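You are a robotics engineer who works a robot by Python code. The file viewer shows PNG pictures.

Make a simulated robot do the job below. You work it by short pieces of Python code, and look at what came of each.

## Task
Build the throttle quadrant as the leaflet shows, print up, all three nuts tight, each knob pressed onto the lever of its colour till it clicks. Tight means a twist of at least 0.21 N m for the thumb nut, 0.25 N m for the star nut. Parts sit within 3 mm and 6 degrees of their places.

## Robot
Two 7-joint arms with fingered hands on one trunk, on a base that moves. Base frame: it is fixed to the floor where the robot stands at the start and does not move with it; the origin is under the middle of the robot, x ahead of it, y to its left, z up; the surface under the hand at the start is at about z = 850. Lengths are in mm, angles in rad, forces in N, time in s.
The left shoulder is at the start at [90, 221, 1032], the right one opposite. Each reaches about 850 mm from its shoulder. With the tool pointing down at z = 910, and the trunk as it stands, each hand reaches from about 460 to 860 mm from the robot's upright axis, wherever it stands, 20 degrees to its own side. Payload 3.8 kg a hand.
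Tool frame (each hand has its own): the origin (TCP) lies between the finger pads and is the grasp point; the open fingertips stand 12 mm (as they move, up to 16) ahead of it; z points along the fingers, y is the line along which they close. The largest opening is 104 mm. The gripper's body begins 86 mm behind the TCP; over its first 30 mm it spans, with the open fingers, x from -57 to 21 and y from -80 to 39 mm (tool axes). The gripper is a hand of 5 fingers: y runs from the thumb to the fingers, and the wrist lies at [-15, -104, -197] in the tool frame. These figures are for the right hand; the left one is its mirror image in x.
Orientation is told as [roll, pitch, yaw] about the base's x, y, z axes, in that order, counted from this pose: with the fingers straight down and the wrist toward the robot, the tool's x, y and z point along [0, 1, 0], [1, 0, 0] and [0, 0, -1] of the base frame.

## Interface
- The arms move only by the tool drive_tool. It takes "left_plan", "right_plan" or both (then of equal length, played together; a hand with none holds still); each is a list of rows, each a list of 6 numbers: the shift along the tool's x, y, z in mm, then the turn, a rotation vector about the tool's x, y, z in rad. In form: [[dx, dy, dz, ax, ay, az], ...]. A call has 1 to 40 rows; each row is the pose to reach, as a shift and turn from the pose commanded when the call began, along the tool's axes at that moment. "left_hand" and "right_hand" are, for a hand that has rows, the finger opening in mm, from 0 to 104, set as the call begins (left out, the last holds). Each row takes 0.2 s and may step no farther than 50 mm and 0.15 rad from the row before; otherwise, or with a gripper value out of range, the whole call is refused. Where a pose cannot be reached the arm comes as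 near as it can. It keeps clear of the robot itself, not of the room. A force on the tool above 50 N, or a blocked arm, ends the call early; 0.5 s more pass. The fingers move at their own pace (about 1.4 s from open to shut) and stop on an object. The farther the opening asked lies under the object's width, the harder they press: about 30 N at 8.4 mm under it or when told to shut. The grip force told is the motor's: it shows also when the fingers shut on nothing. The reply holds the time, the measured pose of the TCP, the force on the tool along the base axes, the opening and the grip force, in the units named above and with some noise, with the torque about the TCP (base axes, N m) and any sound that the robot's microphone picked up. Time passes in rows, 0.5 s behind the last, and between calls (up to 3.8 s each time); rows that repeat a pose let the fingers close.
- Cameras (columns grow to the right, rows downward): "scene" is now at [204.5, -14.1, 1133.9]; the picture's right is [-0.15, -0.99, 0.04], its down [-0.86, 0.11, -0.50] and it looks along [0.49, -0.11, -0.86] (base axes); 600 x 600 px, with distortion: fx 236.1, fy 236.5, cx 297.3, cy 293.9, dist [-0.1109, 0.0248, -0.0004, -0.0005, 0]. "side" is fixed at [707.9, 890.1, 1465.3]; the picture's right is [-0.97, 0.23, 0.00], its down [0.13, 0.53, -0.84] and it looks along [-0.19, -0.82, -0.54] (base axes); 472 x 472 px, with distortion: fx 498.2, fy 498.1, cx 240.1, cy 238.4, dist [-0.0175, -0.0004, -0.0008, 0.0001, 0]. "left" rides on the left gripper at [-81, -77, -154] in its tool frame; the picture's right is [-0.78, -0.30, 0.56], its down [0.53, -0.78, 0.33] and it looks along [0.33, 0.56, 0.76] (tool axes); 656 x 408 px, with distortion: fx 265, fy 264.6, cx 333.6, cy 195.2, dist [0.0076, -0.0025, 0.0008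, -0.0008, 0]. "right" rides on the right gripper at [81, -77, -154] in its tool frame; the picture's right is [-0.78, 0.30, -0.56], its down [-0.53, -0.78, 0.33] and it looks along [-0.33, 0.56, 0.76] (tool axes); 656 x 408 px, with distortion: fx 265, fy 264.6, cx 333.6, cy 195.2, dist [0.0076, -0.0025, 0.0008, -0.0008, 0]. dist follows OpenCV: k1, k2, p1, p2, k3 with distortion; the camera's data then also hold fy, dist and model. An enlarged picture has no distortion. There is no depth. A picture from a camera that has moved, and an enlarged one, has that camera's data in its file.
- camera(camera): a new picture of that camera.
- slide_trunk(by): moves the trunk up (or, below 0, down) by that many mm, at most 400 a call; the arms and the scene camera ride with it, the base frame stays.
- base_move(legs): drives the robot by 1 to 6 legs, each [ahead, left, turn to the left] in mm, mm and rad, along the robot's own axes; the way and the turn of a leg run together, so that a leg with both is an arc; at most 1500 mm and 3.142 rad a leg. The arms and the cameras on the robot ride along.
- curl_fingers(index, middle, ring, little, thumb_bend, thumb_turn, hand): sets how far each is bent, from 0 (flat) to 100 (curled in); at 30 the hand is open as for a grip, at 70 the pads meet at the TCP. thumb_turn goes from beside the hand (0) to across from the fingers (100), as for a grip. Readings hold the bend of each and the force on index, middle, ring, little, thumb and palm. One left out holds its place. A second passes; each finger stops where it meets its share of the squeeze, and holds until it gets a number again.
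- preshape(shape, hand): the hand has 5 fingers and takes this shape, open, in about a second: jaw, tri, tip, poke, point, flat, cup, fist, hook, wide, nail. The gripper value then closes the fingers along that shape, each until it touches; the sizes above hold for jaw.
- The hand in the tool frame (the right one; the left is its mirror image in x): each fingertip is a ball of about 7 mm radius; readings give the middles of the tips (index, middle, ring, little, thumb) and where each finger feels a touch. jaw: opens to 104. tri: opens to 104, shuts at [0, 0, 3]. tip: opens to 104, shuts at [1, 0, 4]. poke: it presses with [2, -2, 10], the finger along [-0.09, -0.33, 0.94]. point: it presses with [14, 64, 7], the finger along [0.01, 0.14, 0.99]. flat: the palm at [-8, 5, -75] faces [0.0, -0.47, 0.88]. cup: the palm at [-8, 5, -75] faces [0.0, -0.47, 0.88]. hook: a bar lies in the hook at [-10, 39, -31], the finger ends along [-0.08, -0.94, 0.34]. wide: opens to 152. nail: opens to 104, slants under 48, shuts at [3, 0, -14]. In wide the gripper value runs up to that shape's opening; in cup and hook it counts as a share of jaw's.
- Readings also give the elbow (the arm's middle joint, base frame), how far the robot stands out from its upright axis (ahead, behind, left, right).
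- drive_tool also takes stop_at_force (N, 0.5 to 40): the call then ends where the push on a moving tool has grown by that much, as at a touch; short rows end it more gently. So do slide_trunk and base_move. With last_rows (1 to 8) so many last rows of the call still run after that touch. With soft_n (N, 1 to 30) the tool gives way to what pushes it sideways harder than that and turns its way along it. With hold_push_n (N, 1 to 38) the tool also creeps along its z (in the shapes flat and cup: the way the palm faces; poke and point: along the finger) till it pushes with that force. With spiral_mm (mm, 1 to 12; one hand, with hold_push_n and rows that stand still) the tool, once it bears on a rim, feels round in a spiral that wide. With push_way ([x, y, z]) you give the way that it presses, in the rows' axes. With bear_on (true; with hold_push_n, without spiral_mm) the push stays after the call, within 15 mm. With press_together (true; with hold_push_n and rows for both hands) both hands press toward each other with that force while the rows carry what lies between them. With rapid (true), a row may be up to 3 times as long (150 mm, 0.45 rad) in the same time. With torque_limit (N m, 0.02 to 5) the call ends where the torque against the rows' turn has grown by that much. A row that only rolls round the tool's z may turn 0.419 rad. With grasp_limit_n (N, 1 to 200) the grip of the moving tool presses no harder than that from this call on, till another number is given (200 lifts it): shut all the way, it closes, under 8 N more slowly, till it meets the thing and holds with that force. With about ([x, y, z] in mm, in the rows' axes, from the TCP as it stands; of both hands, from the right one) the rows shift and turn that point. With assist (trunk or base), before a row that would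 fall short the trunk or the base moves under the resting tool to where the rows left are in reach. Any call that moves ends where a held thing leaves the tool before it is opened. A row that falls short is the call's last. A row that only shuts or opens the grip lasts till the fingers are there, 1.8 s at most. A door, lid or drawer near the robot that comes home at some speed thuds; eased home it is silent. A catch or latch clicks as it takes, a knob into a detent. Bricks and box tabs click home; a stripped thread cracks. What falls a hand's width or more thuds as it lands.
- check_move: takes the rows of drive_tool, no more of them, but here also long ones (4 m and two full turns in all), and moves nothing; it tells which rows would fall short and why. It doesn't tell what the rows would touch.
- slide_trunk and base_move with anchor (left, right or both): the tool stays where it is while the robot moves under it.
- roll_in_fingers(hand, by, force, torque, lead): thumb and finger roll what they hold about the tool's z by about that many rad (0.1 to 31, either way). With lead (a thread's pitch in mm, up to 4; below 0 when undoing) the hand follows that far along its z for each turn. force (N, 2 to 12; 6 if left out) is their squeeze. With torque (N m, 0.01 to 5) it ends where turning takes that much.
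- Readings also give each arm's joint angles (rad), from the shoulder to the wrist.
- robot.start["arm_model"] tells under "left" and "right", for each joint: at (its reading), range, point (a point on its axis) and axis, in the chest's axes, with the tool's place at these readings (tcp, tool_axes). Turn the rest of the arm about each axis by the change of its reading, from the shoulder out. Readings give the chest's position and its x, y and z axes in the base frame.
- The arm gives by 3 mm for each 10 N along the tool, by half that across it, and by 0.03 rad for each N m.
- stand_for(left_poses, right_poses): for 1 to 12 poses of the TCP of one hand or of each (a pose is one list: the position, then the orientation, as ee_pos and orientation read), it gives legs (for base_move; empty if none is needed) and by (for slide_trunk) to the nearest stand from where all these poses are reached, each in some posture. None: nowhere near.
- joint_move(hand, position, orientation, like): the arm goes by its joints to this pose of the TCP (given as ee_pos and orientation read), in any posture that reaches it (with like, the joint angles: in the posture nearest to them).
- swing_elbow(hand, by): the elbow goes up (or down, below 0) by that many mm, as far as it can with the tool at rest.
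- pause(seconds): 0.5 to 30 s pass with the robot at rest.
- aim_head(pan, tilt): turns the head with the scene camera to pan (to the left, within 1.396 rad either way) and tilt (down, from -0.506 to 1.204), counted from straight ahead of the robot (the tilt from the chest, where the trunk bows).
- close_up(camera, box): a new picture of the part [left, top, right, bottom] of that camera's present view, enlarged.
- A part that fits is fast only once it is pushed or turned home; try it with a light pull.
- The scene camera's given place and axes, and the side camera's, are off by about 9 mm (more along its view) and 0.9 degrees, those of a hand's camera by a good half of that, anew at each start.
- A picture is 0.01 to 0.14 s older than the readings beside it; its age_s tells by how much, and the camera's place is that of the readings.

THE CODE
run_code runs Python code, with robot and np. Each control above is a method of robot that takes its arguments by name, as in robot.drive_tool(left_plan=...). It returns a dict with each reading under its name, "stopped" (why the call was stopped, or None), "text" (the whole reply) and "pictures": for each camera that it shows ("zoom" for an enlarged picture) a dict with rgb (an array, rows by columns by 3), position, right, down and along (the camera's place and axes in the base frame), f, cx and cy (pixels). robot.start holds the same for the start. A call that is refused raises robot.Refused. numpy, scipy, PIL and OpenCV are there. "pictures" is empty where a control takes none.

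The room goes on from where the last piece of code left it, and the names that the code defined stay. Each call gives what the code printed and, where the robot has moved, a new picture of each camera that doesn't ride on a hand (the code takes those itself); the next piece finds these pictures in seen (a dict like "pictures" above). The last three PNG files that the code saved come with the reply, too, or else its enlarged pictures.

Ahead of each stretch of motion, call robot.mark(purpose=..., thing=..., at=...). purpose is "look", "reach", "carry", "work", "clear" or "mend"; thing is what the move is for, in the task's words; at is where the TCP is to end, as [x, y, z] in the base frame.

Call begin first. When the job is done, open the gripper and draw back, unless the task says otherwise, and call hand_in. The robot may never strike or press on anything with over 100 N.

Request:
begin()

```text
The code runs in /workdir/runs/start0.
t: 0.0
left_ee_pos: [464.4, -0.8, 1124.7]
left_orientation: [0.001, 0.001, 0.0]
left_ft_force: [0.2, 0.1, -0.2]
left_wrist_torque: [-0.01, -0.01, -0.03]
left_gripper_width: 103.7
left_grip_force: 0.0
left_shape: jaw
left_bend: [30.0, 30.0, 30.0, 30.0, 30.0, 97.0]
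left_finger forces: [0.0, 0.1, 0.1, 0.0, 0.0, 0.0]
left_fingertips: [[-6.2, 58.8, 3.1], [11.0, 58.4, 4.3], [28.1, 59.7, -0.2], [42.5, 57.0, -19.6], [-0.5, -58.9, 2.1]]
left_joint angles: [2.229, 0.337, -1.065, 1.735, 1.36, -2.011, 1.285]
left_elbow: [351.1, 294.5, 1148.4]
right_ee_pos: [397.8, -285.3, 1105.0]
right_orientation: [0.001, 0.001, 0.0]
right_ft_force: [-0.2, -0.3, -0.1]
right_wrist_torque: [-0.03, -0.02, -0.01]
right_gripper_width: 103.4
right_grip_force: 0.0
right_shape: jaw
right_bend: [30.0, 30.0, 30.0, 30.0, 30.0, 97.0]
right_finger forces: [0.0, 0.1, 0.0, 0.0, 0.0, 0.0]
right_fingertips: [[5.4, 58.2, 2.7], [-11.1, 58.8, 3.8], [-27.6, 57.7, -0.2], [-42.6, 56.5, -17.9], [0.5, -59.1, 1.8]]
right_joint angles: [0.681, 1.941, 0.428, 2.157, 1.955, -1.499, 0.696]
right_elbow: [69.3, -488.5, 1152.0]
trunk travel left (down, up): [-125.0, 331.0]
robot x, y, heading: [2.0, -0.0, 0.005]
stands out: [540.0, 328.0, 363.0, 567.0]
chest position: [52.3, -0.1, 1043.2]
chest axes: [[0.9593, 0.0, -0.2825], [0.0, 1.0, 0.0001], [0.2825, -0.0001, 0.9593]]
head pan, tilt: [-0.154, 0.763]
at 0 s; pictures: scene, side
```

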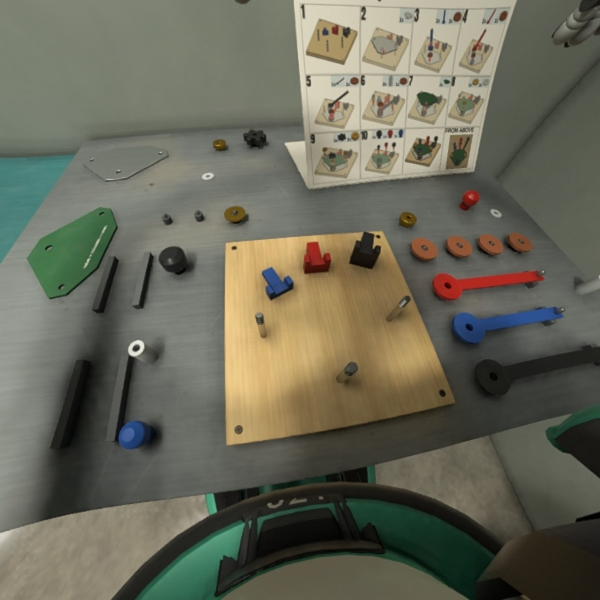

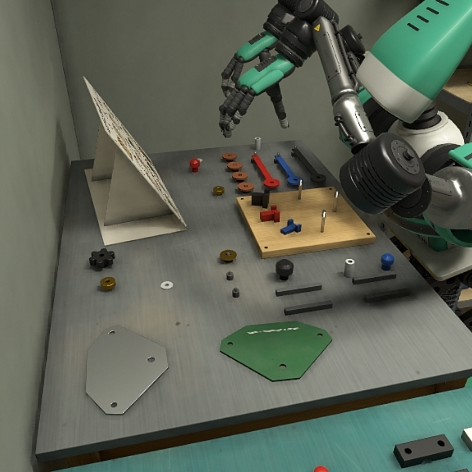

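```python
import numpy as np, cv2, json
from PIL import Image
print(robot.start.keys())
print(robot.start['arm_model'])
def save(p,name):
    Image.fromarray(p['rgb']).save(name)
for i,b in enumerate([[295,0,415,100],[395,0,515,100],[300,65,420,185]]):
    r=robot.close_up(camera='scene',box=b)
    p=r['pictures']['zoom']; print(p['rgb'].shape,{k:v for k,v in p.items() if k!='rgb'})
    save(p,f'z{i}.png')
```

```text
dict_keys(['stopped', 'text', 't', 'left_ee_pos', 'left_orientation', 'left_ft_force', 'left_wrist_torque', 'left_gripper_width', 'left_grip_force', 'left_shape', 'left_bend', 'left_finger forces', 'left_fingertips', 'left_joint angles', 'left_elbow', 'right_ee_pos', 'right_orientation', 'right_ft_force', 'right_wrist_torque', 'right_gripper_width', 'right_grip_force', 'right_shape', 'right_bend', 'right_finger forces', 'right_fingertips', 'right_joint angles', 'right_elbow', 'trunk travel left (down, up)', 'robot x, y, heading', 'stands out', 'chest position', 'chest axes', 'head pan, tilt', 'pictures', 'arm_model'])
{'left': {'at': [2.22809, 0.3365, -1.0643, 1.73468, 1.36031, -2.0101, 1.28421], 'range': [[-1.15192, 2.96706], [-0.40143, 2.56563], [-2.56563, 2.56563], [0.03491, 2.51327], [-2.86234, 2.86234], [-2.00713, 2.00713], [-3.00197, 3.00197]], 'point': [[39.7, 152.2, 0.2], [39.7, 221.2, 0.2], [105.1, 250.1, 50.7], [255.8, 293.2, 185.2], [257.4, 207.7, 252.9], [215.3, 14.1, 355.3], [259.5, 14.1, 322.5]], 'axis': [[0.0, -1.0, 0.0001], [-0.6112, 0.0001, 0.7915], [-0.7471, -0.3302, -0.5769], [0.6612, -0.458, -0.5941], [0.189, 0.8681, -0.4589], [-0.5718, -0.2827, -0.7702], [-0.8029, 0.0, 0.5961]], 'slides': [False, False, False, False, False, False, False], 'tcp': [371.2, -0.9, 195.6], 'tool_axes': [[0.0, 1.0, -0.0001], [0.9593, 0.0, 0.2825], [0.2825, -0.0001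, -0.9593]]}, 'right': {'at': [0.67998, 1.94168, 0.4283, 2.15635, 1.95564, -1.50011, 0.69726], 'range': [[-1.15192, 2.96706], [-0.40143, 2.56563], [-2.56563, 2.56563], [0.03491, 2.51327], [-2.86234, 2.86234], [-2.00713, 2.00713], [-3.00197, 3.00197]], 'point': [[39.6, -152.0, 0.2], [39.6, -221.0, 0.2], [19.7, -302.7, 24.9], [-13.2, -488.7, 108.3], [42.5, -442.0, 189.6], [156.9, -299.2, 317.1], [201.0, -299.1, 284.3]], 'axis': [[0.0, -1.0, 0.0001], [-0.7774, 0.0, -0.629], [-0.228, -0.932, 0.2818], [-0.8561, 0.3297, 0.3979], [0.5125, 0.6405, 0.5719], [0.3829, -0.7666, 0.5155], [0.8029, 0.0001, -0.5961]], 'slides': [False, False, False, False, False, False, False], 'tcp': [312.8, -284.1, 157.4], 'tool_axes': [[-0.0001, 1.0, 0.0], [0.9593, 0.0001, 0.2825], [0.2825, 0.0001, -0.9593]]}}
(600, 600, 3) {'position': array([ 204.5,  -14.1, 1133.9]), 'right': array([-0.1466, -0.9883,  0.0431]), 'down': array([-0.8594,  0.1056, -0.5003]), 'along': array([ 0.4899, -0.1104, -0.8648]), 'f': 1034.9, 'cx': 10.2, 'cy': 1489.0, 'age_s': 0.1}
(600, 600, 3) {'position': array([ 204.5,  -14.1, 1133.9]), 'right': array([-0.1466, -0.9883,  0.0431]), 'down': array([-0.8594,  0.1056, -0.5003]), 'along': array([ 0.4899, -0.1104, -0.8648]), 'f': 1002.0, 'cx': -454.6, 'cy': 1459.1, 'age_s': 0.1}
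(600, 600, 3) {'position': array([ 204.5,  -14.1, 1133.9]), 'right': array([-0.1466, -0.9883,  0.0431]), 'down': array([-0.8594,  0.1056, -0.5003]), 'along': array([ 0.4899, -0.1104, -0.8648]), 'f': 972.4, 'cx': 9.3, 'cy': 1058.3, 'age_s': 0.1}
at 0 s; pictures: z0.png, z1.png, z2.png
```

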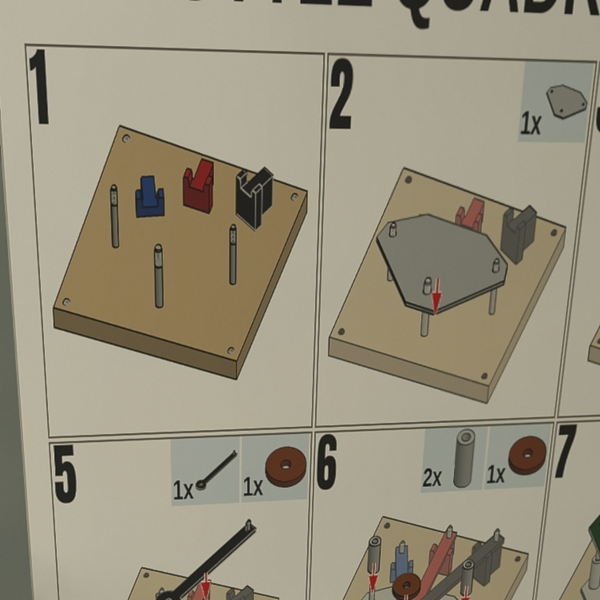

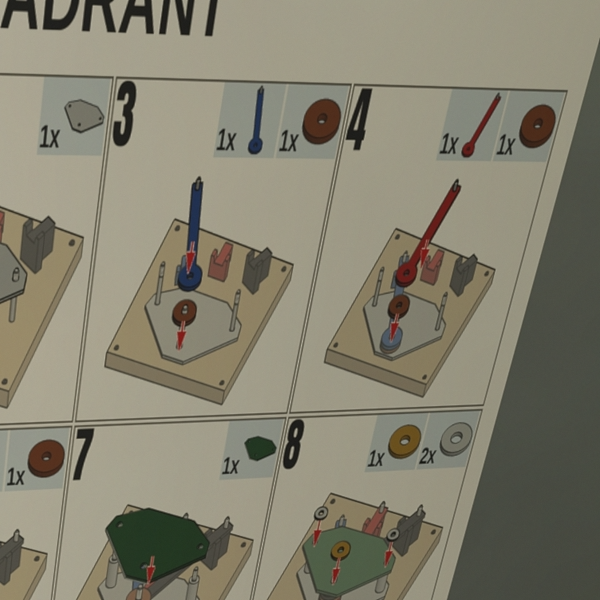

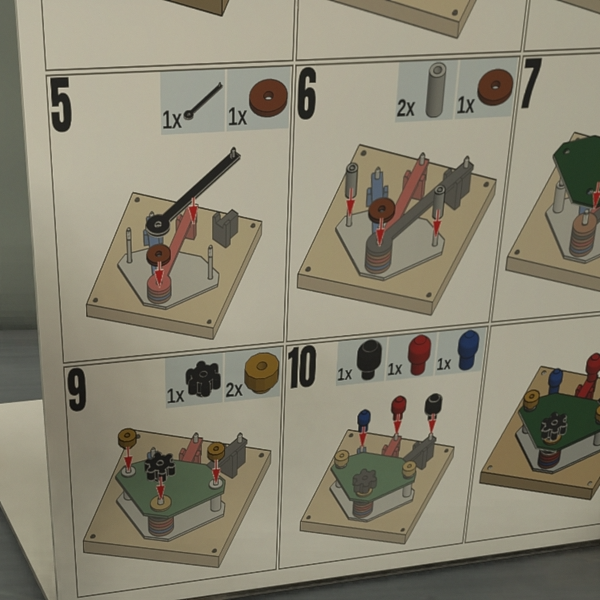

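```python
def zoom(cam,b,name):
    r=robot.close_up(camera=cam,box=b)
    p=r['pictures']['zoom']; save(p,name); return p
zoom('scene',[395,65,495,185],'z0.png')
zoom('scene',[400,125,480,180],'z1.png')
zoom('scene',[405,72,495,130],'z2.png')
```

```text
at 0 s; pictures: z0.png, z1.png, z2.png
```

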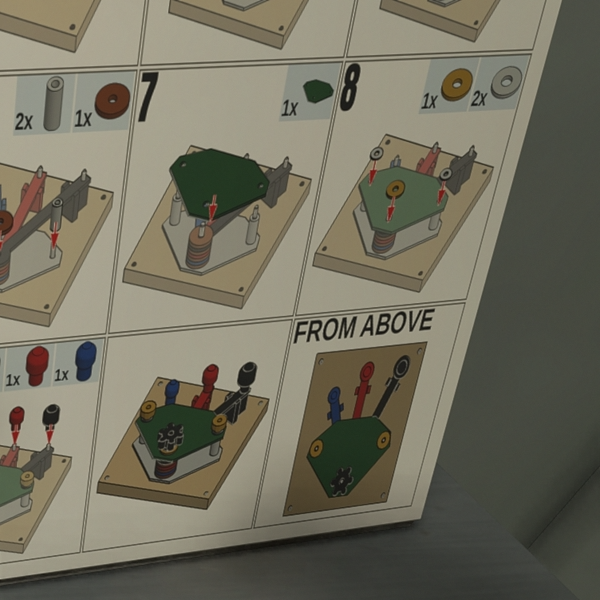

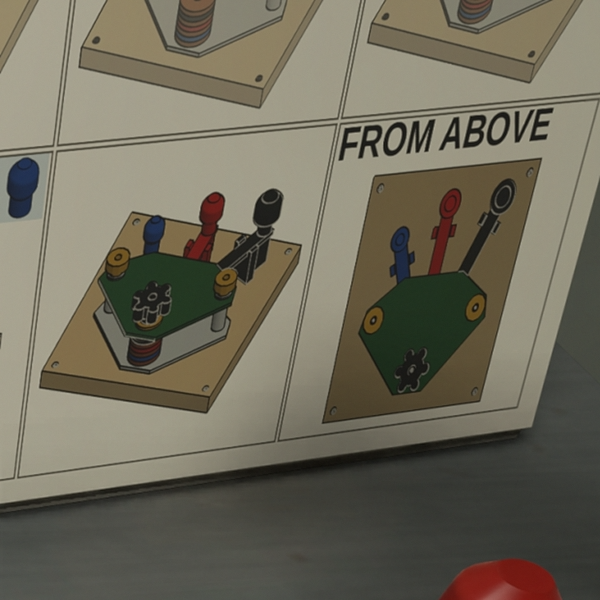

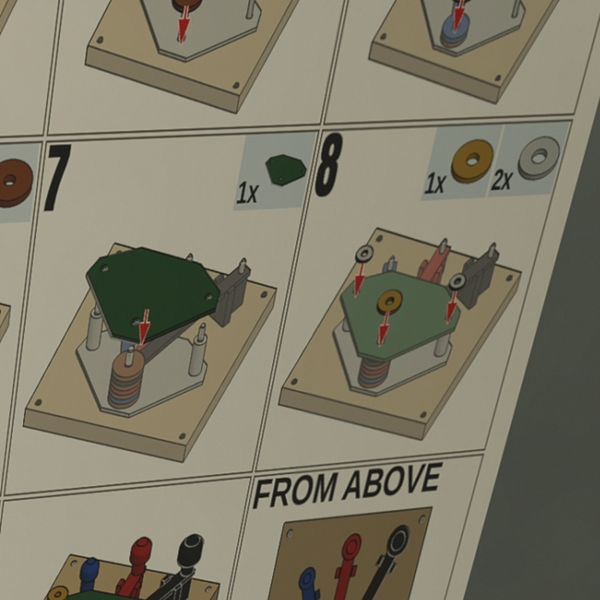

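```python
zoom('scene',[215,220,465,455],'z0.png')
zoom('scene',[390,180,600,410],'z1.png')
zoom('scene',[20,120,290,460],'z2.png')
```

```text
at 0 s; pictures: z0.png, z1.png, z2.png
```

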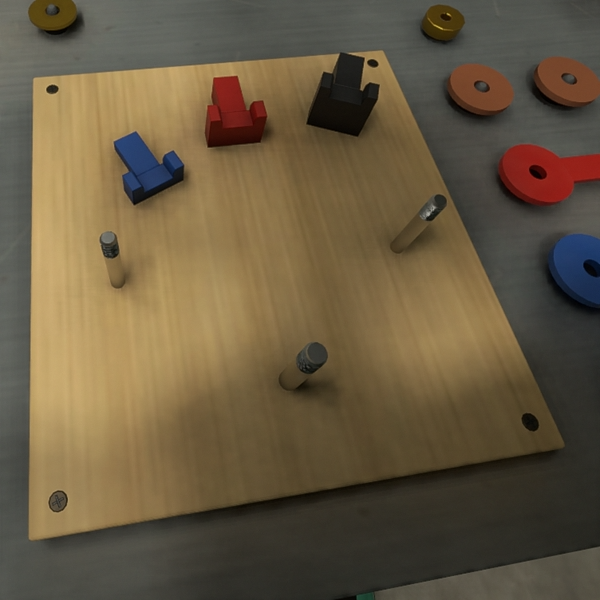

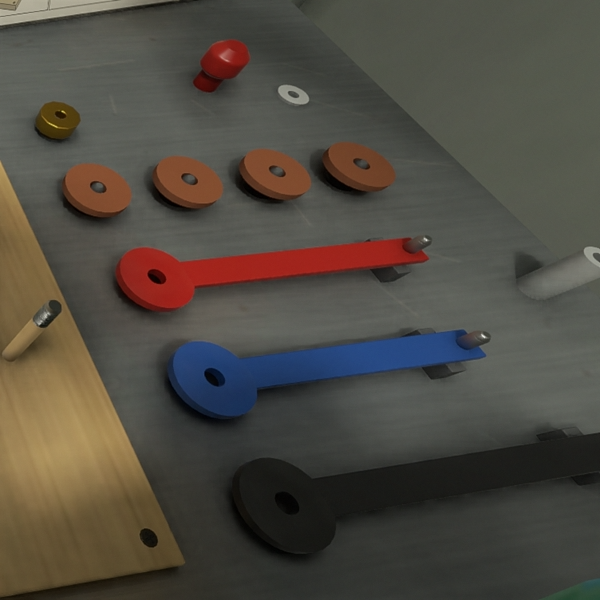

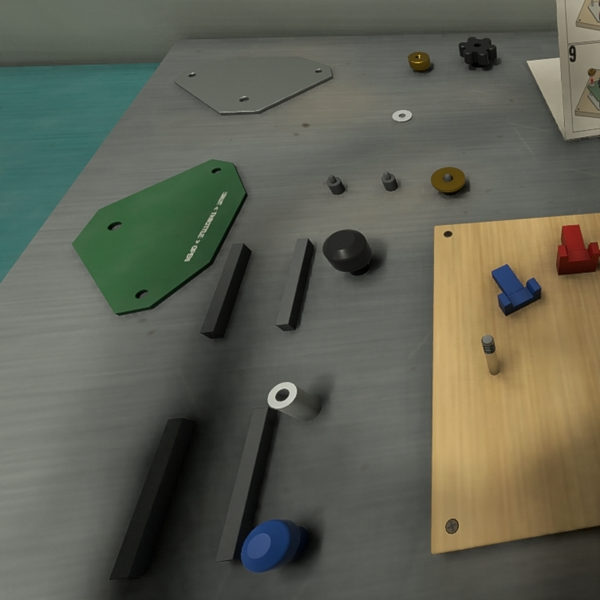

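```python
pl=robot.camera(camera='left')['pictures']['left']; save(pl,'z0.png')
pr=robot.camera(camera='right')['pictures']['right']; save(pr,'z1.png')
print({k:v for k,v in pl.items() if k!='rgb'})
print({k:v for k,v in pr.items() if k!='rgb'})
print({k:v for k,v in robot.start['pictures']['scene'].items() if k!='rgb'})
print({k:v for k,v in robot.start['pictures']['side'].items() if k!='rgb'})
zoom('side',[70,230,350,430],'z2.png')
```

```text
{'position': array([ 387.1,  -83.3, 1279.6]), 'right': array([-0.2976, -0.7755, -0.5568]), 'down': array([-0.7771,  0.5355, -0.3306]), 'along': array([ 0.5546,  0.3343, -0.7621]), 'f': 265.0, 'cx': 333.6, 'cy': 195.2, 'fy': 264.6, 'dist': array([ 0.0076, -0.0025,  0.0008, -0.0008,  0.    ]), 'model': 'radial', 'age_s': 0.105}
{'position': array([ 318. , -203.7, 1259.5]), 'right': array([ 0.2947, -0.7773,  0.5558]), 'down': array([-0.7778, -0.533 , -0.3331]), 'along': array([ 0.5552, -0.3341, -0.7617]), 'f': 265.0, 'cx': 333.6, 'cy': 195.2, 'fy': 264.6, 'dist': array([ 0.0076, -0.0025,  0.0008, -0.0008,  0.    ]), 'model': 'radial', 'age_s': 0.101}
{'position': array([ 204.5,  -14.1, 1133.9]), 'right': array([-0.1466, -0.9883,  0.0431]), 'down': array([-0.8594,  0.1056, -0.5003]), 'along': array([ 0.4899, -0.1104, -0.8648]), 'f': 236.1, 'cx': 297.3, 'cy': 293.9, 'fy': 236.5, 'dist': array([-0.1109,  0.0248, -0.0004, -0.0005,  0.    ]), 'model': 'radial', 'age_s': 0.1}
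{'position': array([ 707.9,  890.1, 1465.3]), 'right': array([-0.9727,  0.232 ,  0.    ]), 'down': array([ 0.1259,  0.5279, -0.8399]), 'along': array([-0.1949, -0.817 , -0.5427]), 'f': 498.2, 'cx': 240.1, 'cy': 238.4, 'fy': 498.1, 'dist': array([-0.0175, -0.0004, -0.0008,  0.0001,  0.    ]), 'model': 'radial', 'age_s': 0.097}
at 0 s; pictures: z0.png, z1.png, z2.png
```

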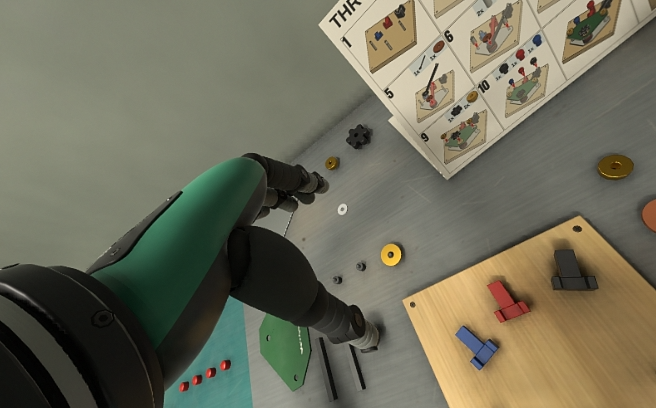

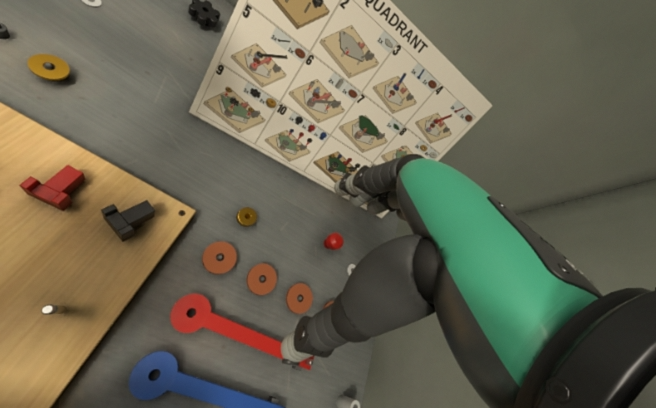

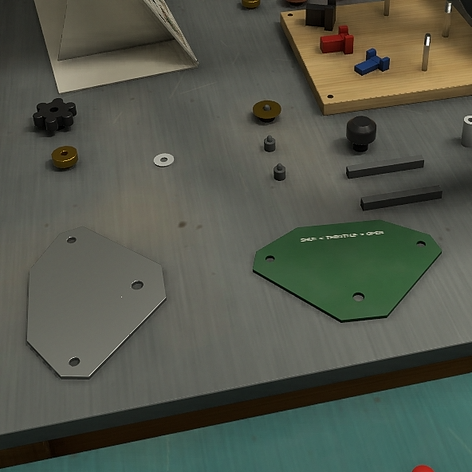

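```python
zoom('side',[230,165,350,265],'z0.png')
zoom('side',[180,125,310,205],'z1.png')
zoom('side',[260,235,410,325],'z2.png')
```

```text
at 0 s; pictures: z0.png, z1.png, z2.png
```

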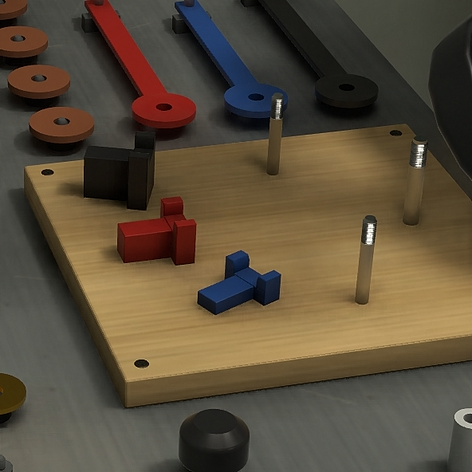

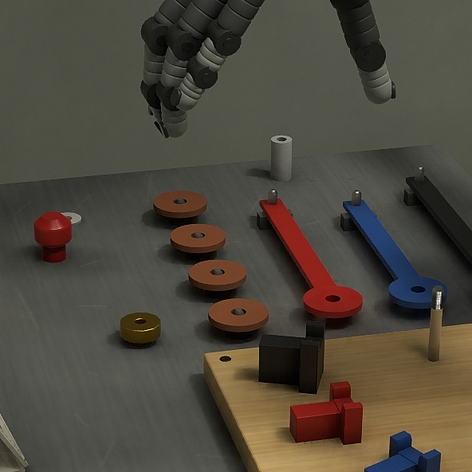

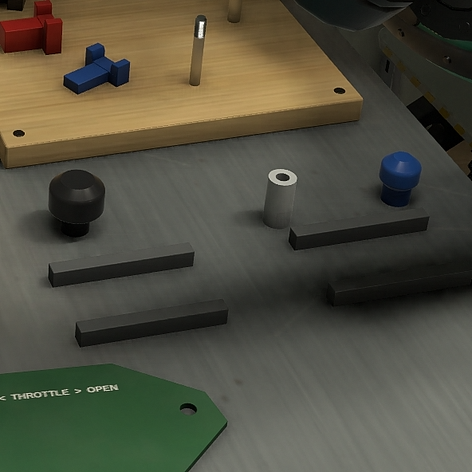

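```python
zoom('side',[75,235,175,305],'z0.png')
zoom('side',[195,240,300,310],'z1.png')
zoom('side',[70,310,190,425],'z2.png')
```

```text
at 0 s; pictures: z0.png, z1.png, z2.png
```

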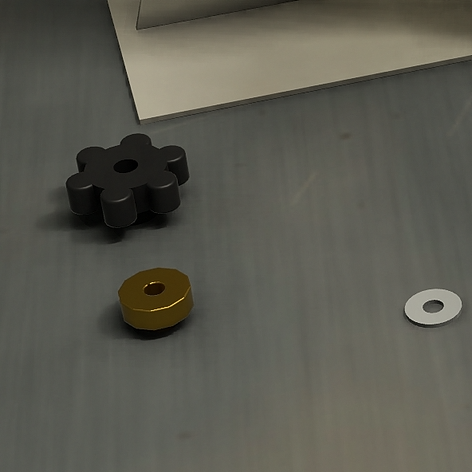

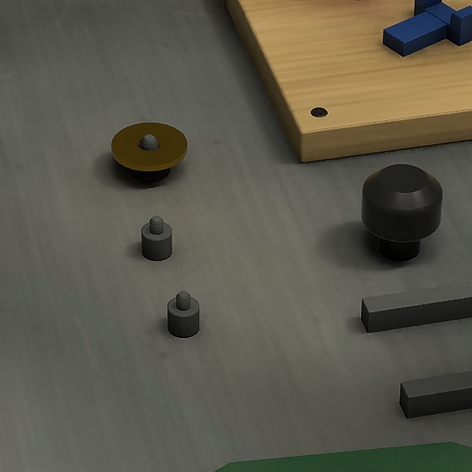

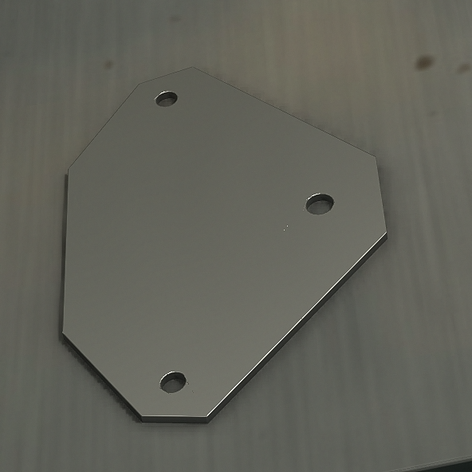

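```python
import time, pickle
lib = r'''
import numpy as np, cv2
from PIL import Image, ImageDraw
from scipy.spatial.transform import Rotation as Rot
R0=np.array([[0,1,0],[1,0,0],[0,0,-1.]]).T
def rpy2R(o): return Rot.from_euler('xyz',o).as_matrix()@R0
def R2rpy(R): return Rot.from_matrix(R@R0.T).as_euler('xyz')
def camR(p):
    R=np.array([p['right'],p['down'],p['along']],float).T
    u,s,vt=np.linalg.svd(R); return u@vt
def Kmat(p): return np.array([[p['f'],0,p['cx']],[0,p.get('fy',p['f']),p['cy']],[0,0,1.]])
def normc(p,uv):
    uv=np.array(uv,float).reshape(-1,1,2)
    d=p.get('dist',None)
    if d is None: d=np.zeros(5)
    x=cv2.undistortPointsIter(uv,Kmat(p),np.array(d,float),None,None,(cv2.TERM_CRITERIA_COUNT|cv2.TERM_CRITERIA_EPS,100,1e-9)).reshape(-1,2)
    return x
def ray(p,uv):
    x=normc(p,uv); d=np.c_[x,np.ones(len(x))]@camR(p).T
    return d/np.linalg.norm(d,axis=1,keepdims=True)
def onz(p,uv,z):
    d=ray(p,uv); o=np.array(p['position'],float)
    return np.squeeze(o+d*((z-o[2])/d[:,2])[:,None])
def proj(p,X):
    X=np.array(X,float).reshape(-1,3); c=(X-np.array(p['position']))@camR(p)
    x=c[:,0]/c[:,2]; y=c[:,1]/c[:,2]
    d=p.get('dist',None)
    if d is not None:
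        k1,k2,p1,p2,k3=d; r2=x*x+y*y; s=1+k1*r2+k2*r2*r2+k3*r2**3
        x,y=x*s+2*p1*x*y+p2*(r2+2*x*x), y*s+p1*(r2+2*y*y)+2*p2*x*y
    return np.squeeze(np.c_[p['f']*x+p['cx'],p.get('fy',p['f'])*y+p['cy']])
def tri(obs):
    A=np.zeros((3,3));b=np.zeros(3);L=[]
    for p,uv in obs:
        d=ray(p,uv)[0];M=np.eye(3)-np.outer(d,d);A+=M;b+=M@p['position'];L.append((M,p['position']))
    X=np.linalg.solve(A,b)
    return X,[round(float(np.linalg.norm(M@(X-o))),2) for M,o in L]
def ortho(p,x0,x1,y0,y1,z,s):
    # top view: up = +x, left = +y ; s px per mm
    xs=x1-(np.arange(int((x1-x0)*s))+.5)/s; ys=y1-(np.arange(int((y1-y0)*s))+.5)/s
    Y,X=np.meshgrid(ys,xs); P=np.c_[X.ravel(),Y.ravel(),np.full(X.size,z)]
    uv=proj(p,P).reshape(X.shape+(2,)).astype(np.float32)
    return cv2.remap(p['rgb'],uv[...,0],uv[...,1],cv2.INTER_CUBIC)
'''
open('lib.py','w').write(lib); exec(lib)
np.set_printoptions(precision=2,suppress=True,linewidth=160)
S0=robot.start['pictures']['scene']; D0=robot.start['pictures']['side']
pts={'board FL':((225,242),865),'board FR':((382,231),865),'board NL':((227,444),865),'board NR':((454,404),865),
'brown1':((424,248),862),'brown4':((519,241),862),'redhub':((446,286),862),'bluehub':((467,327),862),'blackhub':((492,376),862),
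'redknob':((470,198),875),'washR':((496,213),851),'nutR':((407,217),865),'brass':((235,214),862),'washL':((208,176),851),'nutL':((220,144),865),'star':((255,137),868),
'blackknob':((172,256),878),'spacerL':((136,348),880),'blueknob':((132,435),878),'green':((75,250),854),'grey':((125,163),853)}
for k,(uv,z) in pts.items(): print(k,onz(S0,uv,z))
im=ortho(S0,150,750,-480,480,853,1.2); Image.fromarray(im).save('z0.png')
im=ortho(D0,150,750,-480,480,853,1.2); Image.fromarray(im).save('z1.png')
```

```text
board FL [459.43  46.68 865.  ]
board FR [ 457.13 -203.37  865.  ]
board NL [195.51  45.95 865.  ]
board NR [ 193.1  -203.48  865.  ]
brown1 [ 418.02 -264.7   862.  ]
brown4 [ 419.05 -467.81  862.  ]
redhub [ 344.98 -268.26  862.  ]
bluehub [ 279.45 -269.04  862.  ]
blackhub [ 212.93 -271.34  862.  ]
redknob [ 522.04 -411.19  875.  ]
washR [ 504.29 -484.29  851.  ]
nutR [ 486.73 -261.86  865.  ]
brass [523.31  31.92 862.  ]
washL [657.26  88.13 851.  ]
nutL [755.7   65.22 865.  ]
star [772.31 -13.07 868.  ]
blackknob [430.87 117.53 878.  ]
spacerL [301.21 143.1  880.  ]
blueknob [212.93 135.43 878.  ]
green [487.67 295.04 854.  ]
grey [734.53 274.58 853.  ]
at 0 s; pictures: z0.png, z1.png
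```

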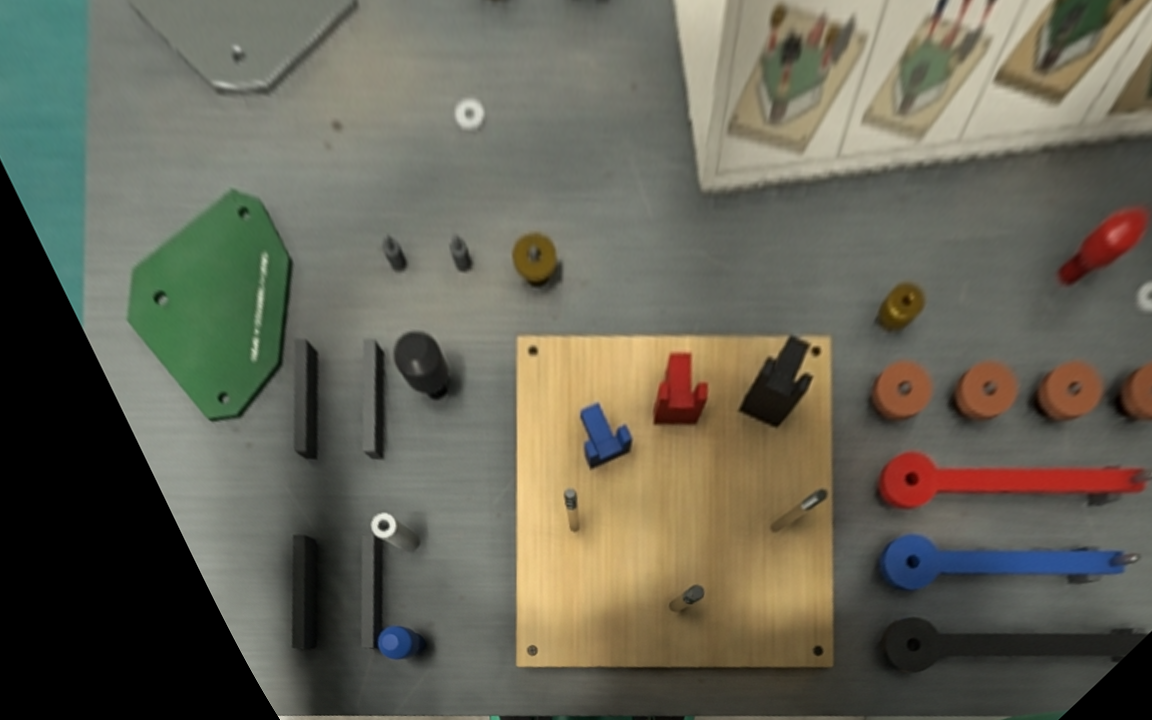

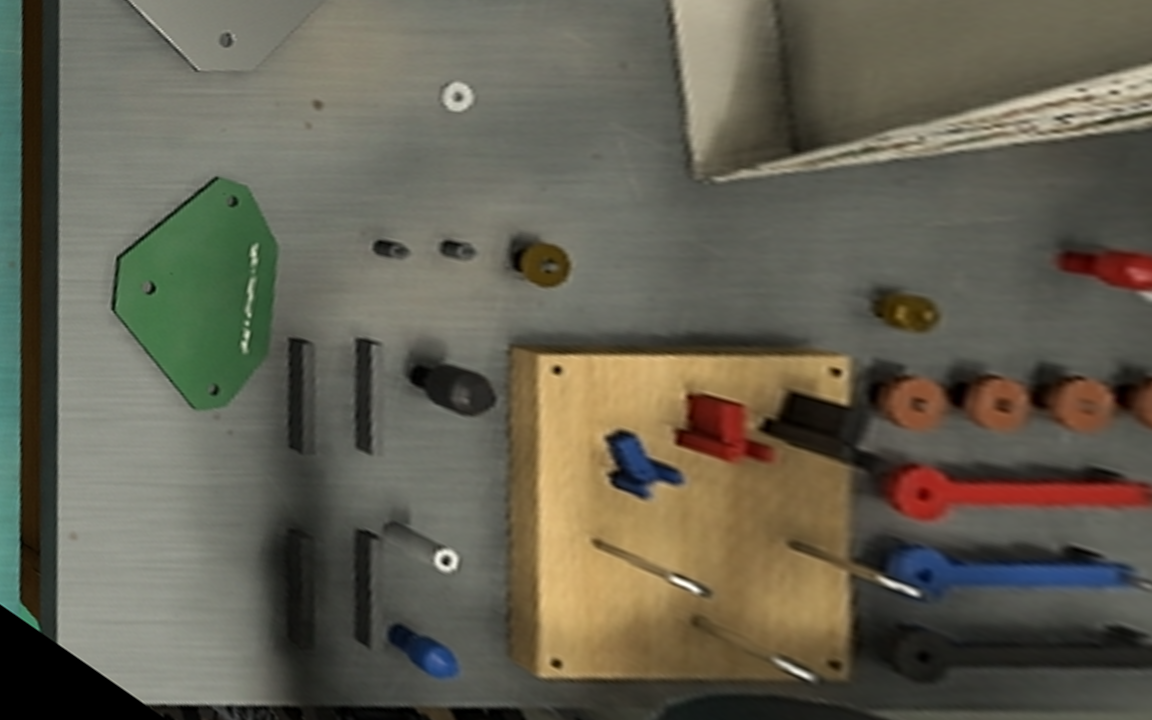

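```python
lib2=r'''
SZ={'scene':(600,600),'side':(472,472),'left':(656,408),'right':(656,408)}
class Shot:
    def __init__(s,cam,base,tiles): s.cam=cam; s.base=base; s.tiles=tiles; s.ver=0
    def sample(s,xn):
        # xn: (...,2) normalised coords in the camera frame
        shp=xn.shape[:-1]; out=np.zeros(shp+(3,),np.uint8); best=np.zeros(shp)
        b=s.base; d=b.get('dist',np.zeros(5)); x=xn[...,0];y=xn[...,1]
        k1,k2,p1,p2,k3=d; r2=x*x+y*y; q=1+k1*r2+k2*r2*r2
        u=b['f']*(x*q+2*p1*x*y+p2*(r2+2*x*x))+b['cx']; v=b['fy']*(y*q+p1*(r2+2*y*y)+2*p2*x*y)+b['cy']
        out=cv2.remap(b['rgb'],u.astype(np.float32),v.astype(np.float32),cv2.INTER_CUBIC)
        for t in s.tiles:
            u=t['f']*x+t['cx']; v=t['f']*y+t['cy']; h,w=t['rgb'].shape[:2]
            m=np.minimum(np.minimum(u,w-1-u),np.minimum(v,h-1-v)); sc=np.where(m>1,t['f']*(1+np.minimum(m,200)/2000.),0)
            k=sc>best
            if k.any():
                im=cv2.remap(t['rgb'],u.astype(np.float32),v.astype(np.float32),cv2.INTER_LINEAR)
                out[k]=im[k]; best[k]=sc[k]
        return out
    def pose(s):
        R=camR(s.base); o=np.array(s.base['position'],float); e=CAL[s.cam]
        return o+R@e[:3], R@Rot.from_rotvec(e[3:]).as_matrix()
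    def xn(s,X):
        o,R=s.pose(); c=(np.array(X,float)-o)@R; return c[...,:2]/c[...,2:3]
    def onz(s,xn,z):
        o,R=s.pose(); xn=np.array(xn,float); d=np.concatenate([xn,np.ones(xn.shape[:-1]+(1,))],-1)@R.T
        return o+d*((z-o[2])/d[...,2])[...,None]
    def ortho(s,c,half,sc):
        n=int(round(2*half*sc)); g=(np.arange(n)-(n-1)/2)/sc
        A,B=np.meshgrid(g,g); P=np.stack([c[0]-B,c[1]-A,np.full(A.shape,c[2])],-1)
        return s.sample(s.xn(P))
    def facing(s,c,half,sc):
        # view on the plane through c that faces the camera, world z up where possible
        o,R=s.pose(); c=np.array(c,float); w=c-o; w/=np.linalg.norm(w)
        r=np.cross(w,[0,0,1.]); r/=np.linalg.norm(r); dn=np.cross(w,r)
        n=int(round(2*half*sc)); g=(np.arange(n)-(n-1)/2)/sc
        A,B=np.meshgrid(g,g); P=c+A[...,None]*r+B[...,None]*dn
        def topx(X):
            X=np.array(X,float); d=X-o; Y=o+d*(((c-o)@w)/(d@w))[...,None]-c
            return np.stack([Y@r,Y@dn],-1)*sc+(n-1)/2
        def toxn(uv):
            uv=(np.array(uv,float)-(n-1)/2)/sc
            return s.xn(c+uv[...,0:1]*r+uv[...,1:2]*dn)
        return s.sample(s.xn(P)),topx,toxn
def tiles_for(cam,box,step=None):
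    W,H=SZ[cam]; tw,th=W/6.,H/6.; out=[]
    l,t,r,b=box; l=max(l,0);t=max(t,0);r=min(r,W);b=min(b,H)
    nx=max(1,int(np.ceil((r-l-tw)/(tw*0.85)))+1); ny=max(1,int(np.ceil((b-t-th)/(th*0.85)))+1)
    xs=np.linspace(l,r-tw,nx) if nx>1 else [min(max((l+r-tw)/2,0),W-tw)]
    ys=np.linspace(t,b-th,ny) if ny>1 else [min(max((t+b-th)/2,0),H-th)]
    for x in xs:
        for y in ys:
            out.append(robot.close_up(camera=cam,box=[float(x),float(y),float(x+tw),float(y+th)])['pictures']['zoom'])
    return out
def shoot(cam,box=None,pts=None,rad=25):
    base=robot.camera(camera=cam)['pictures'][cam]; s=Shot(cam,base,[])
    if box is not None: s.tiles+=tiles_for(cam,box)
    if pts is not None:
        for X in np.array(pts,float).reshape(-1,3):
            o,R=s.pose(); c=(X-o)@R
            if c[2]<5: continue
            Xn=np.array(base['position'])+camR(base)@c
            uv=proj(base,Xn); r=rad*base['f']/c[2]; W,H=SZ[cam]
            if -r<uv[0]<W+r and -r<uv[1]<H+r: s.tiles+=tiles_for(cam,[uv[0]-r,uv[1]-r,uv[0]+r,uv[1]+r])
    return s
def montage(ims,cols,name,labels=None):
    h=max(i.shape[0] for i in ims); w=max(i.shape[1] for i in ims); rows=(len(ims)+cols-1)//cols
    M=np.zeros((rows*h,cols*w,3),np.uint8)
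    for k,i in enumerate(ims):
        i=np.ascontiguousarray(i).copy()
        if labels: cv2.putText(i,str(labels[k]),(3,13),cv2.FONT_HERSHEY_SIMPLEX,0.45,(255,255,0),1,cv2.LINE_AA)
        M[k//cols*h:k//cols*h+i.shape[0],k%cols*w:k%cols*w+i.shape[1]]=i
    Image.fromarray(M).save(name)
def gam(im,g=0.7): return (255*(im/255.)**g).astype(np.uint8)
'''
open('lib2.py','w').write(lib2); exec(lib2)
CAL={k:np.zeros(6) for k in SZ}
t0=time.time()
SH={}
SH['scene0']=shoot('scene',[10,115,600,470]); print(time.time()-t0,len(SH['scene0'].tiles))
SH['side0']=shoot('side',[70,125,410,425]); print(time.time()-t0)
SH['left0']=shoot('left',[250,110,656,408]); print(time.time()-t0)
SH['right0']=shoot('right',[0,0,380,408]); print(time.time()-t0)
for k in SH: print(k,[ (np.round(t['position'],1)) for t in SH[k].tiles[:4]])
Image.fromarray(SH['scene0'].ortho([400,-300,862],230,2.4)).save('z0.png')
Image.fromarray(SH['side0'].ortho([580,200,853],270,2.0)).save('z1.png')
Image.fromarray(SH['left0'].ortho([580,0,862],270,2.0)).save('z2.png')
```

```text
19.107277631759644 28
30.417977571487427
43.87282109260559
58.466933250427246
scene0 [array([ 204.5,  -14.1, 1133.9]), array([ 204.5,  -14.1, 1133.9]), array([ 204.5,  -14.1, 1133.9]), array([ 204.5,  -14.1, 1133.9])]
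side0 [array([ 707.9,  890.1, 1465.3]), array([ 707.9,  890.1, 1465.3]), array([ 707.9,  890.1, 1465.3]), array([ 707.9,  890.1, 1465.3])]
left0 [array([ 387.1,  -83.3, 1279.6]), array([ 387.1,  -83.3, 1279.6]), array([ 387.1,  -83.3, 1279.6]), array([ 387.1,  -83.3, 1279.6])]
right0 [array([ 318. , -203.7, 1259.5]), array([ 318. , -203.7, 1259.5]), array([ 318. , -203.7, 1259.5]), array([ 318. , -203.7, 1259.5])]
at 0 s; pictures: z0.png, z1.png, z2.png
```

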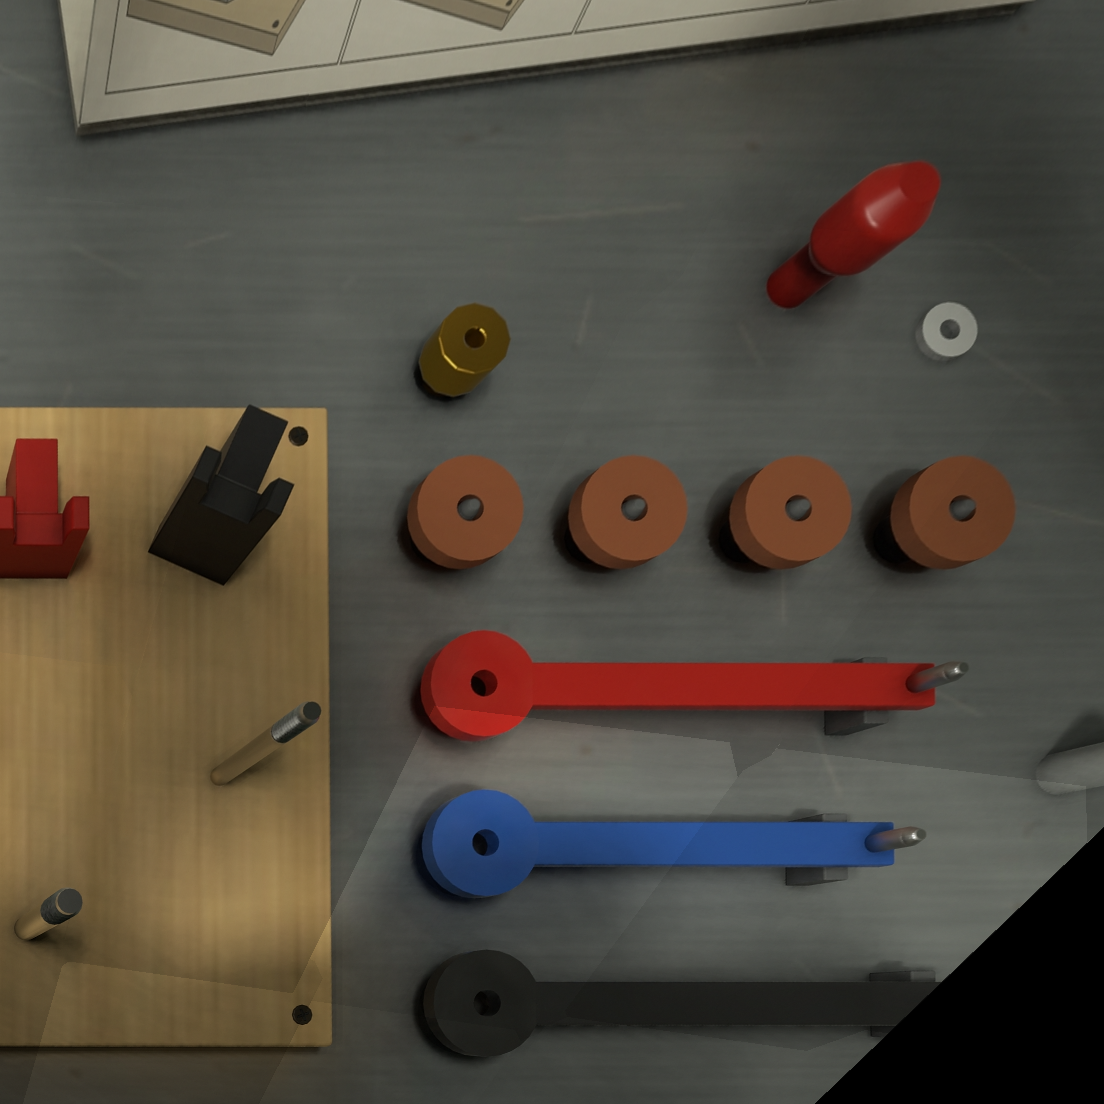

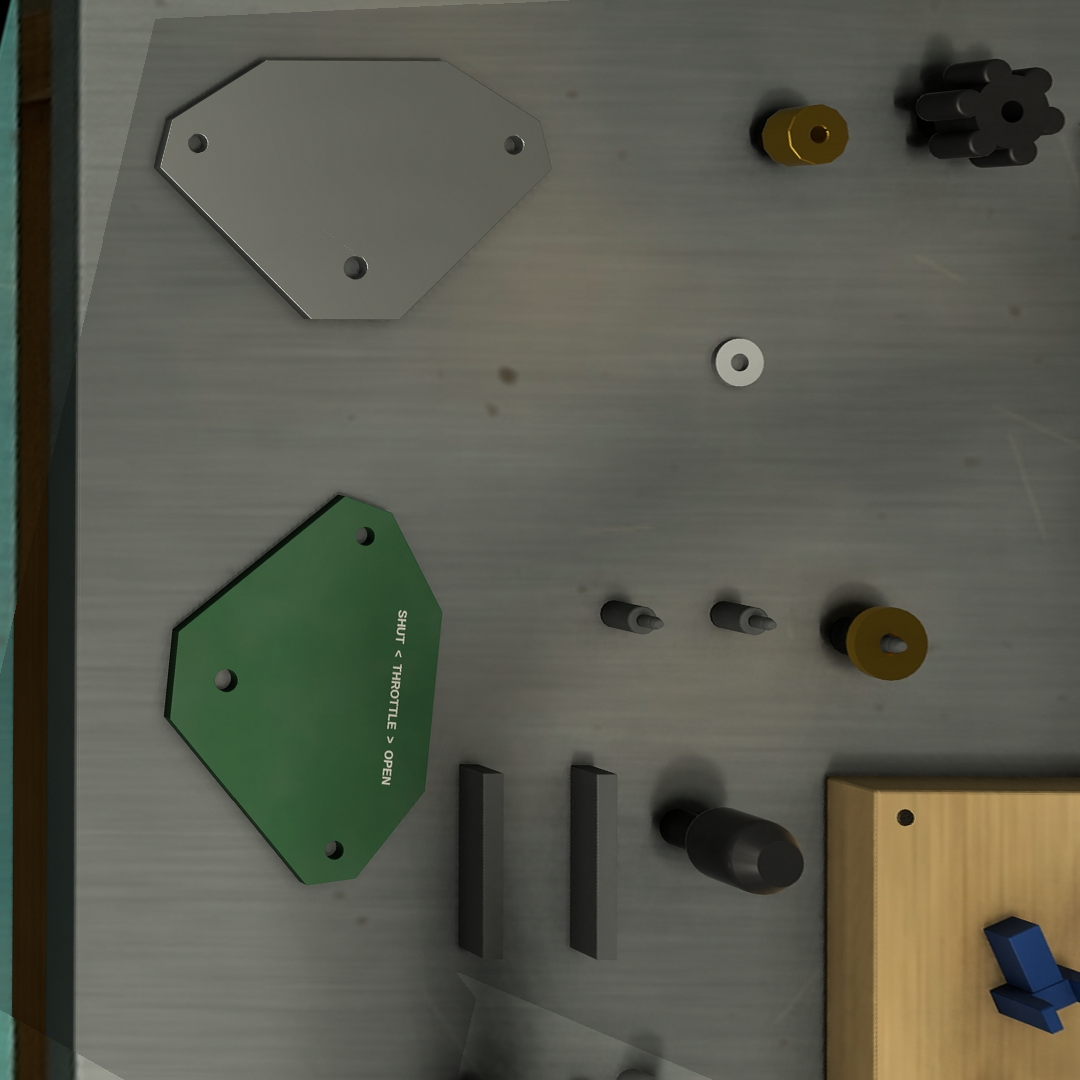

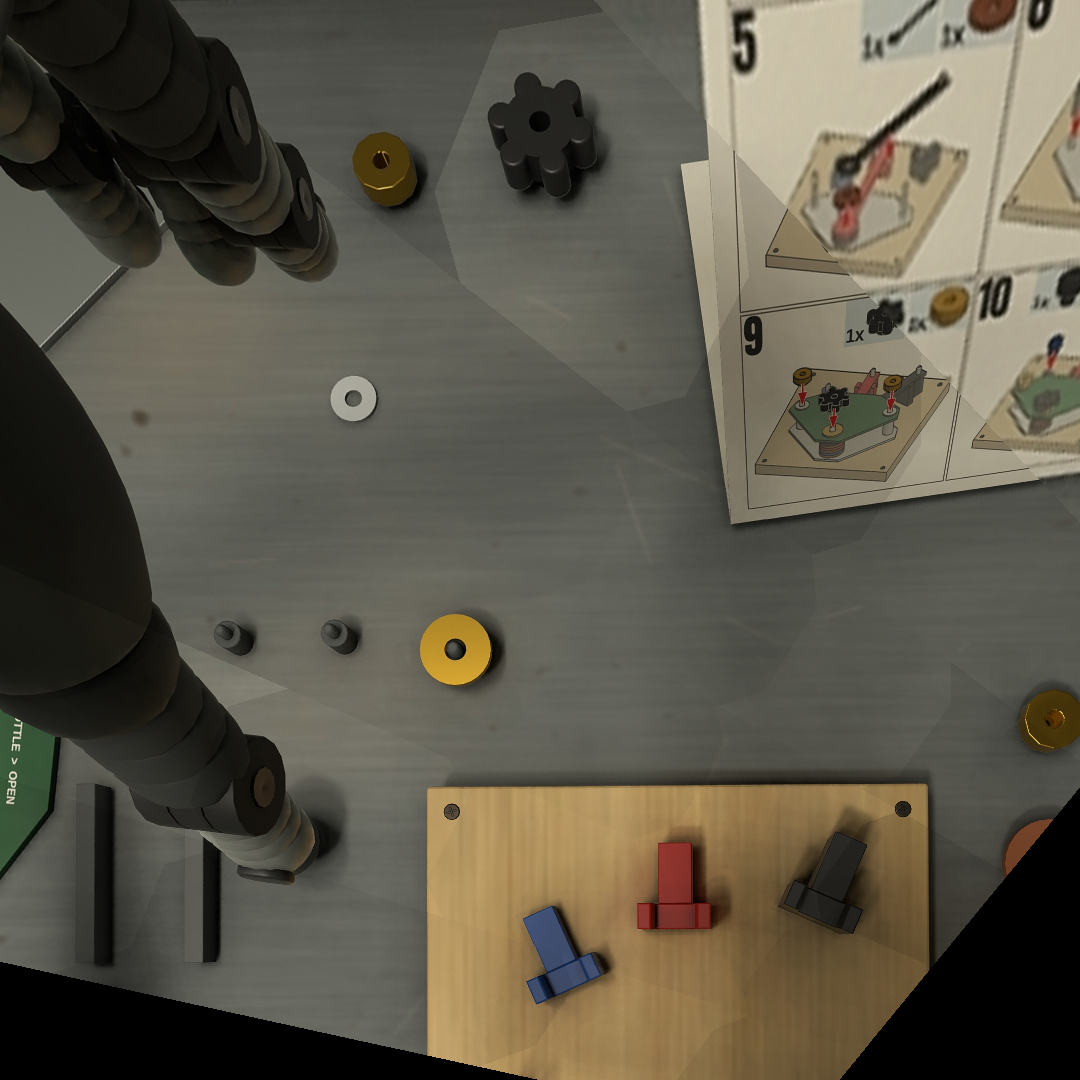

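```python
lib3=r'''
from scipy import ndimage as ndi
from scipy.optimize import minimize, least_squares
def circfit(im,r,srch,rtol=0.12,c0=None,arc=None):
    f=np.log(im.astype(np.float32)+12); f=cv2.GaussianBlur(f,(0,0),1.2)
    gx=cv2.Sobel(f,cv2.CV_32F,1,0,ksize=3)/8; gy=cv2.Sobel(f,cv2.CV_32F,0,1,ksize=3)/8
    a=np.linspace(0,2*np.pi,96,endpoint=False) if arc is None else np.radians(np.concatenate([np.arange(p,q,3.) for p,q in arc]))
    ca,sa=np.cos(a),np.sin(a); n=im.shape[0]
    if c0 is None: c0=np.array([(n-1)/2]*2)
    def score(P):
        P=np.atleast_2d(P); u=(P[:,0:1]+P[:,2:3]*ca).astype(np.float32); v=(P[:,1:2]+P[:,2:3]*sa).astype(np.float32)
        out=[]
        for i in range(0,len(P),20000):
            GX=cv2.remap(gx,u[i:i+20000],v[i:i+20000],cv2.INTER_LINEAR); GY=cv2.remap(gy,u[i:i+20000],v[i:i+20000],cv2.INTER_LINEAR)
            rr=np.linalg.norm(GX*ca[None,:,None]+GY*sa[None,:,None],axis=-1); tt=np.linalg.norm(-GX*sa[None,:,None]+GY*ca[None,:,None],axis=-1)
            out.append(np.sqrt(np.maximum(rr-0.7*tt,0)+0.002).mean(1))
        return np.concatenate(out)
    g=np.arange(-srch,srch+1,1.5); rs=np.arange(r*(1-rtol),r*(1+rtol)+.01,1.5) if rtol>0 else np.array([r])
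    P=np.array(np.meshgrid(c0[0]+g,c0[1]+g,rs)).reshape(3,-1).T; b=P[np.argmax(score(P))]
    for st in (0.5,0.15):
        g=np.arange(-4,5)*st; P=b+np.array(np.meshgrid(g,g,g if rtol>0 else [0.])).reshape(3,-1).T; s=score(P); b=P[np.argmax(s)]
    return b,s.max()
def fitc(sh,c,r,srch=6,sc=None,rtol=0.12,arc=None,size=200):
    half=r*1.25+srch+1
    if sc is None: sc=min(12,max(5,170/half))
    im=sh.ortho(c,half,sc); n=im.shape[0]
    b,s=circfit(im,r*sc,srch*sc,rtol,arc=arc)
    X=np.array([c[0]-(b[1]-(n-1)/2)/sc,c[1]-(b[0]-(n-1)/2)/sc,c[2]])
    v=gam(im,0.65).copy()
    for a in np.linspace(0,2*np.pi,24,endpoint=False): cv2.circle(v,(int(round((b[0]+b[2]*np.cos(a))*16)),int(round((b[1]+b[2]*np.sin(a))*16))),20,(0,255,0),-1,cv2.LINE_AA,4)
    cv2.circle(v,(int(b[0]*16),int(b[1]*16)),24,(255,0,255),-1,cv2.LINE_AA,4)
    v=cv2.resize(v,(size,size),interpolation=cv2.INTER_AREA)
    return X,b[2]/sc,sh.xn(X),v
'''
open('lib3.py','w').write(lib3); exec(lib3)
Image.fromarray(SH['scene0'].ortho([450,100,866],330,1.6)).save('z0.png')
Image.fromarray(SH['side0'].ortho([400,-250,866],330,1.6)).save('z1.png')
Image.fromarray(SH['right0'].ortho([450,-220,866],330,1.6)).save('z2.png')
```

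```text
at 0 s; pictures: z0.png, z1.png, z2.png
```

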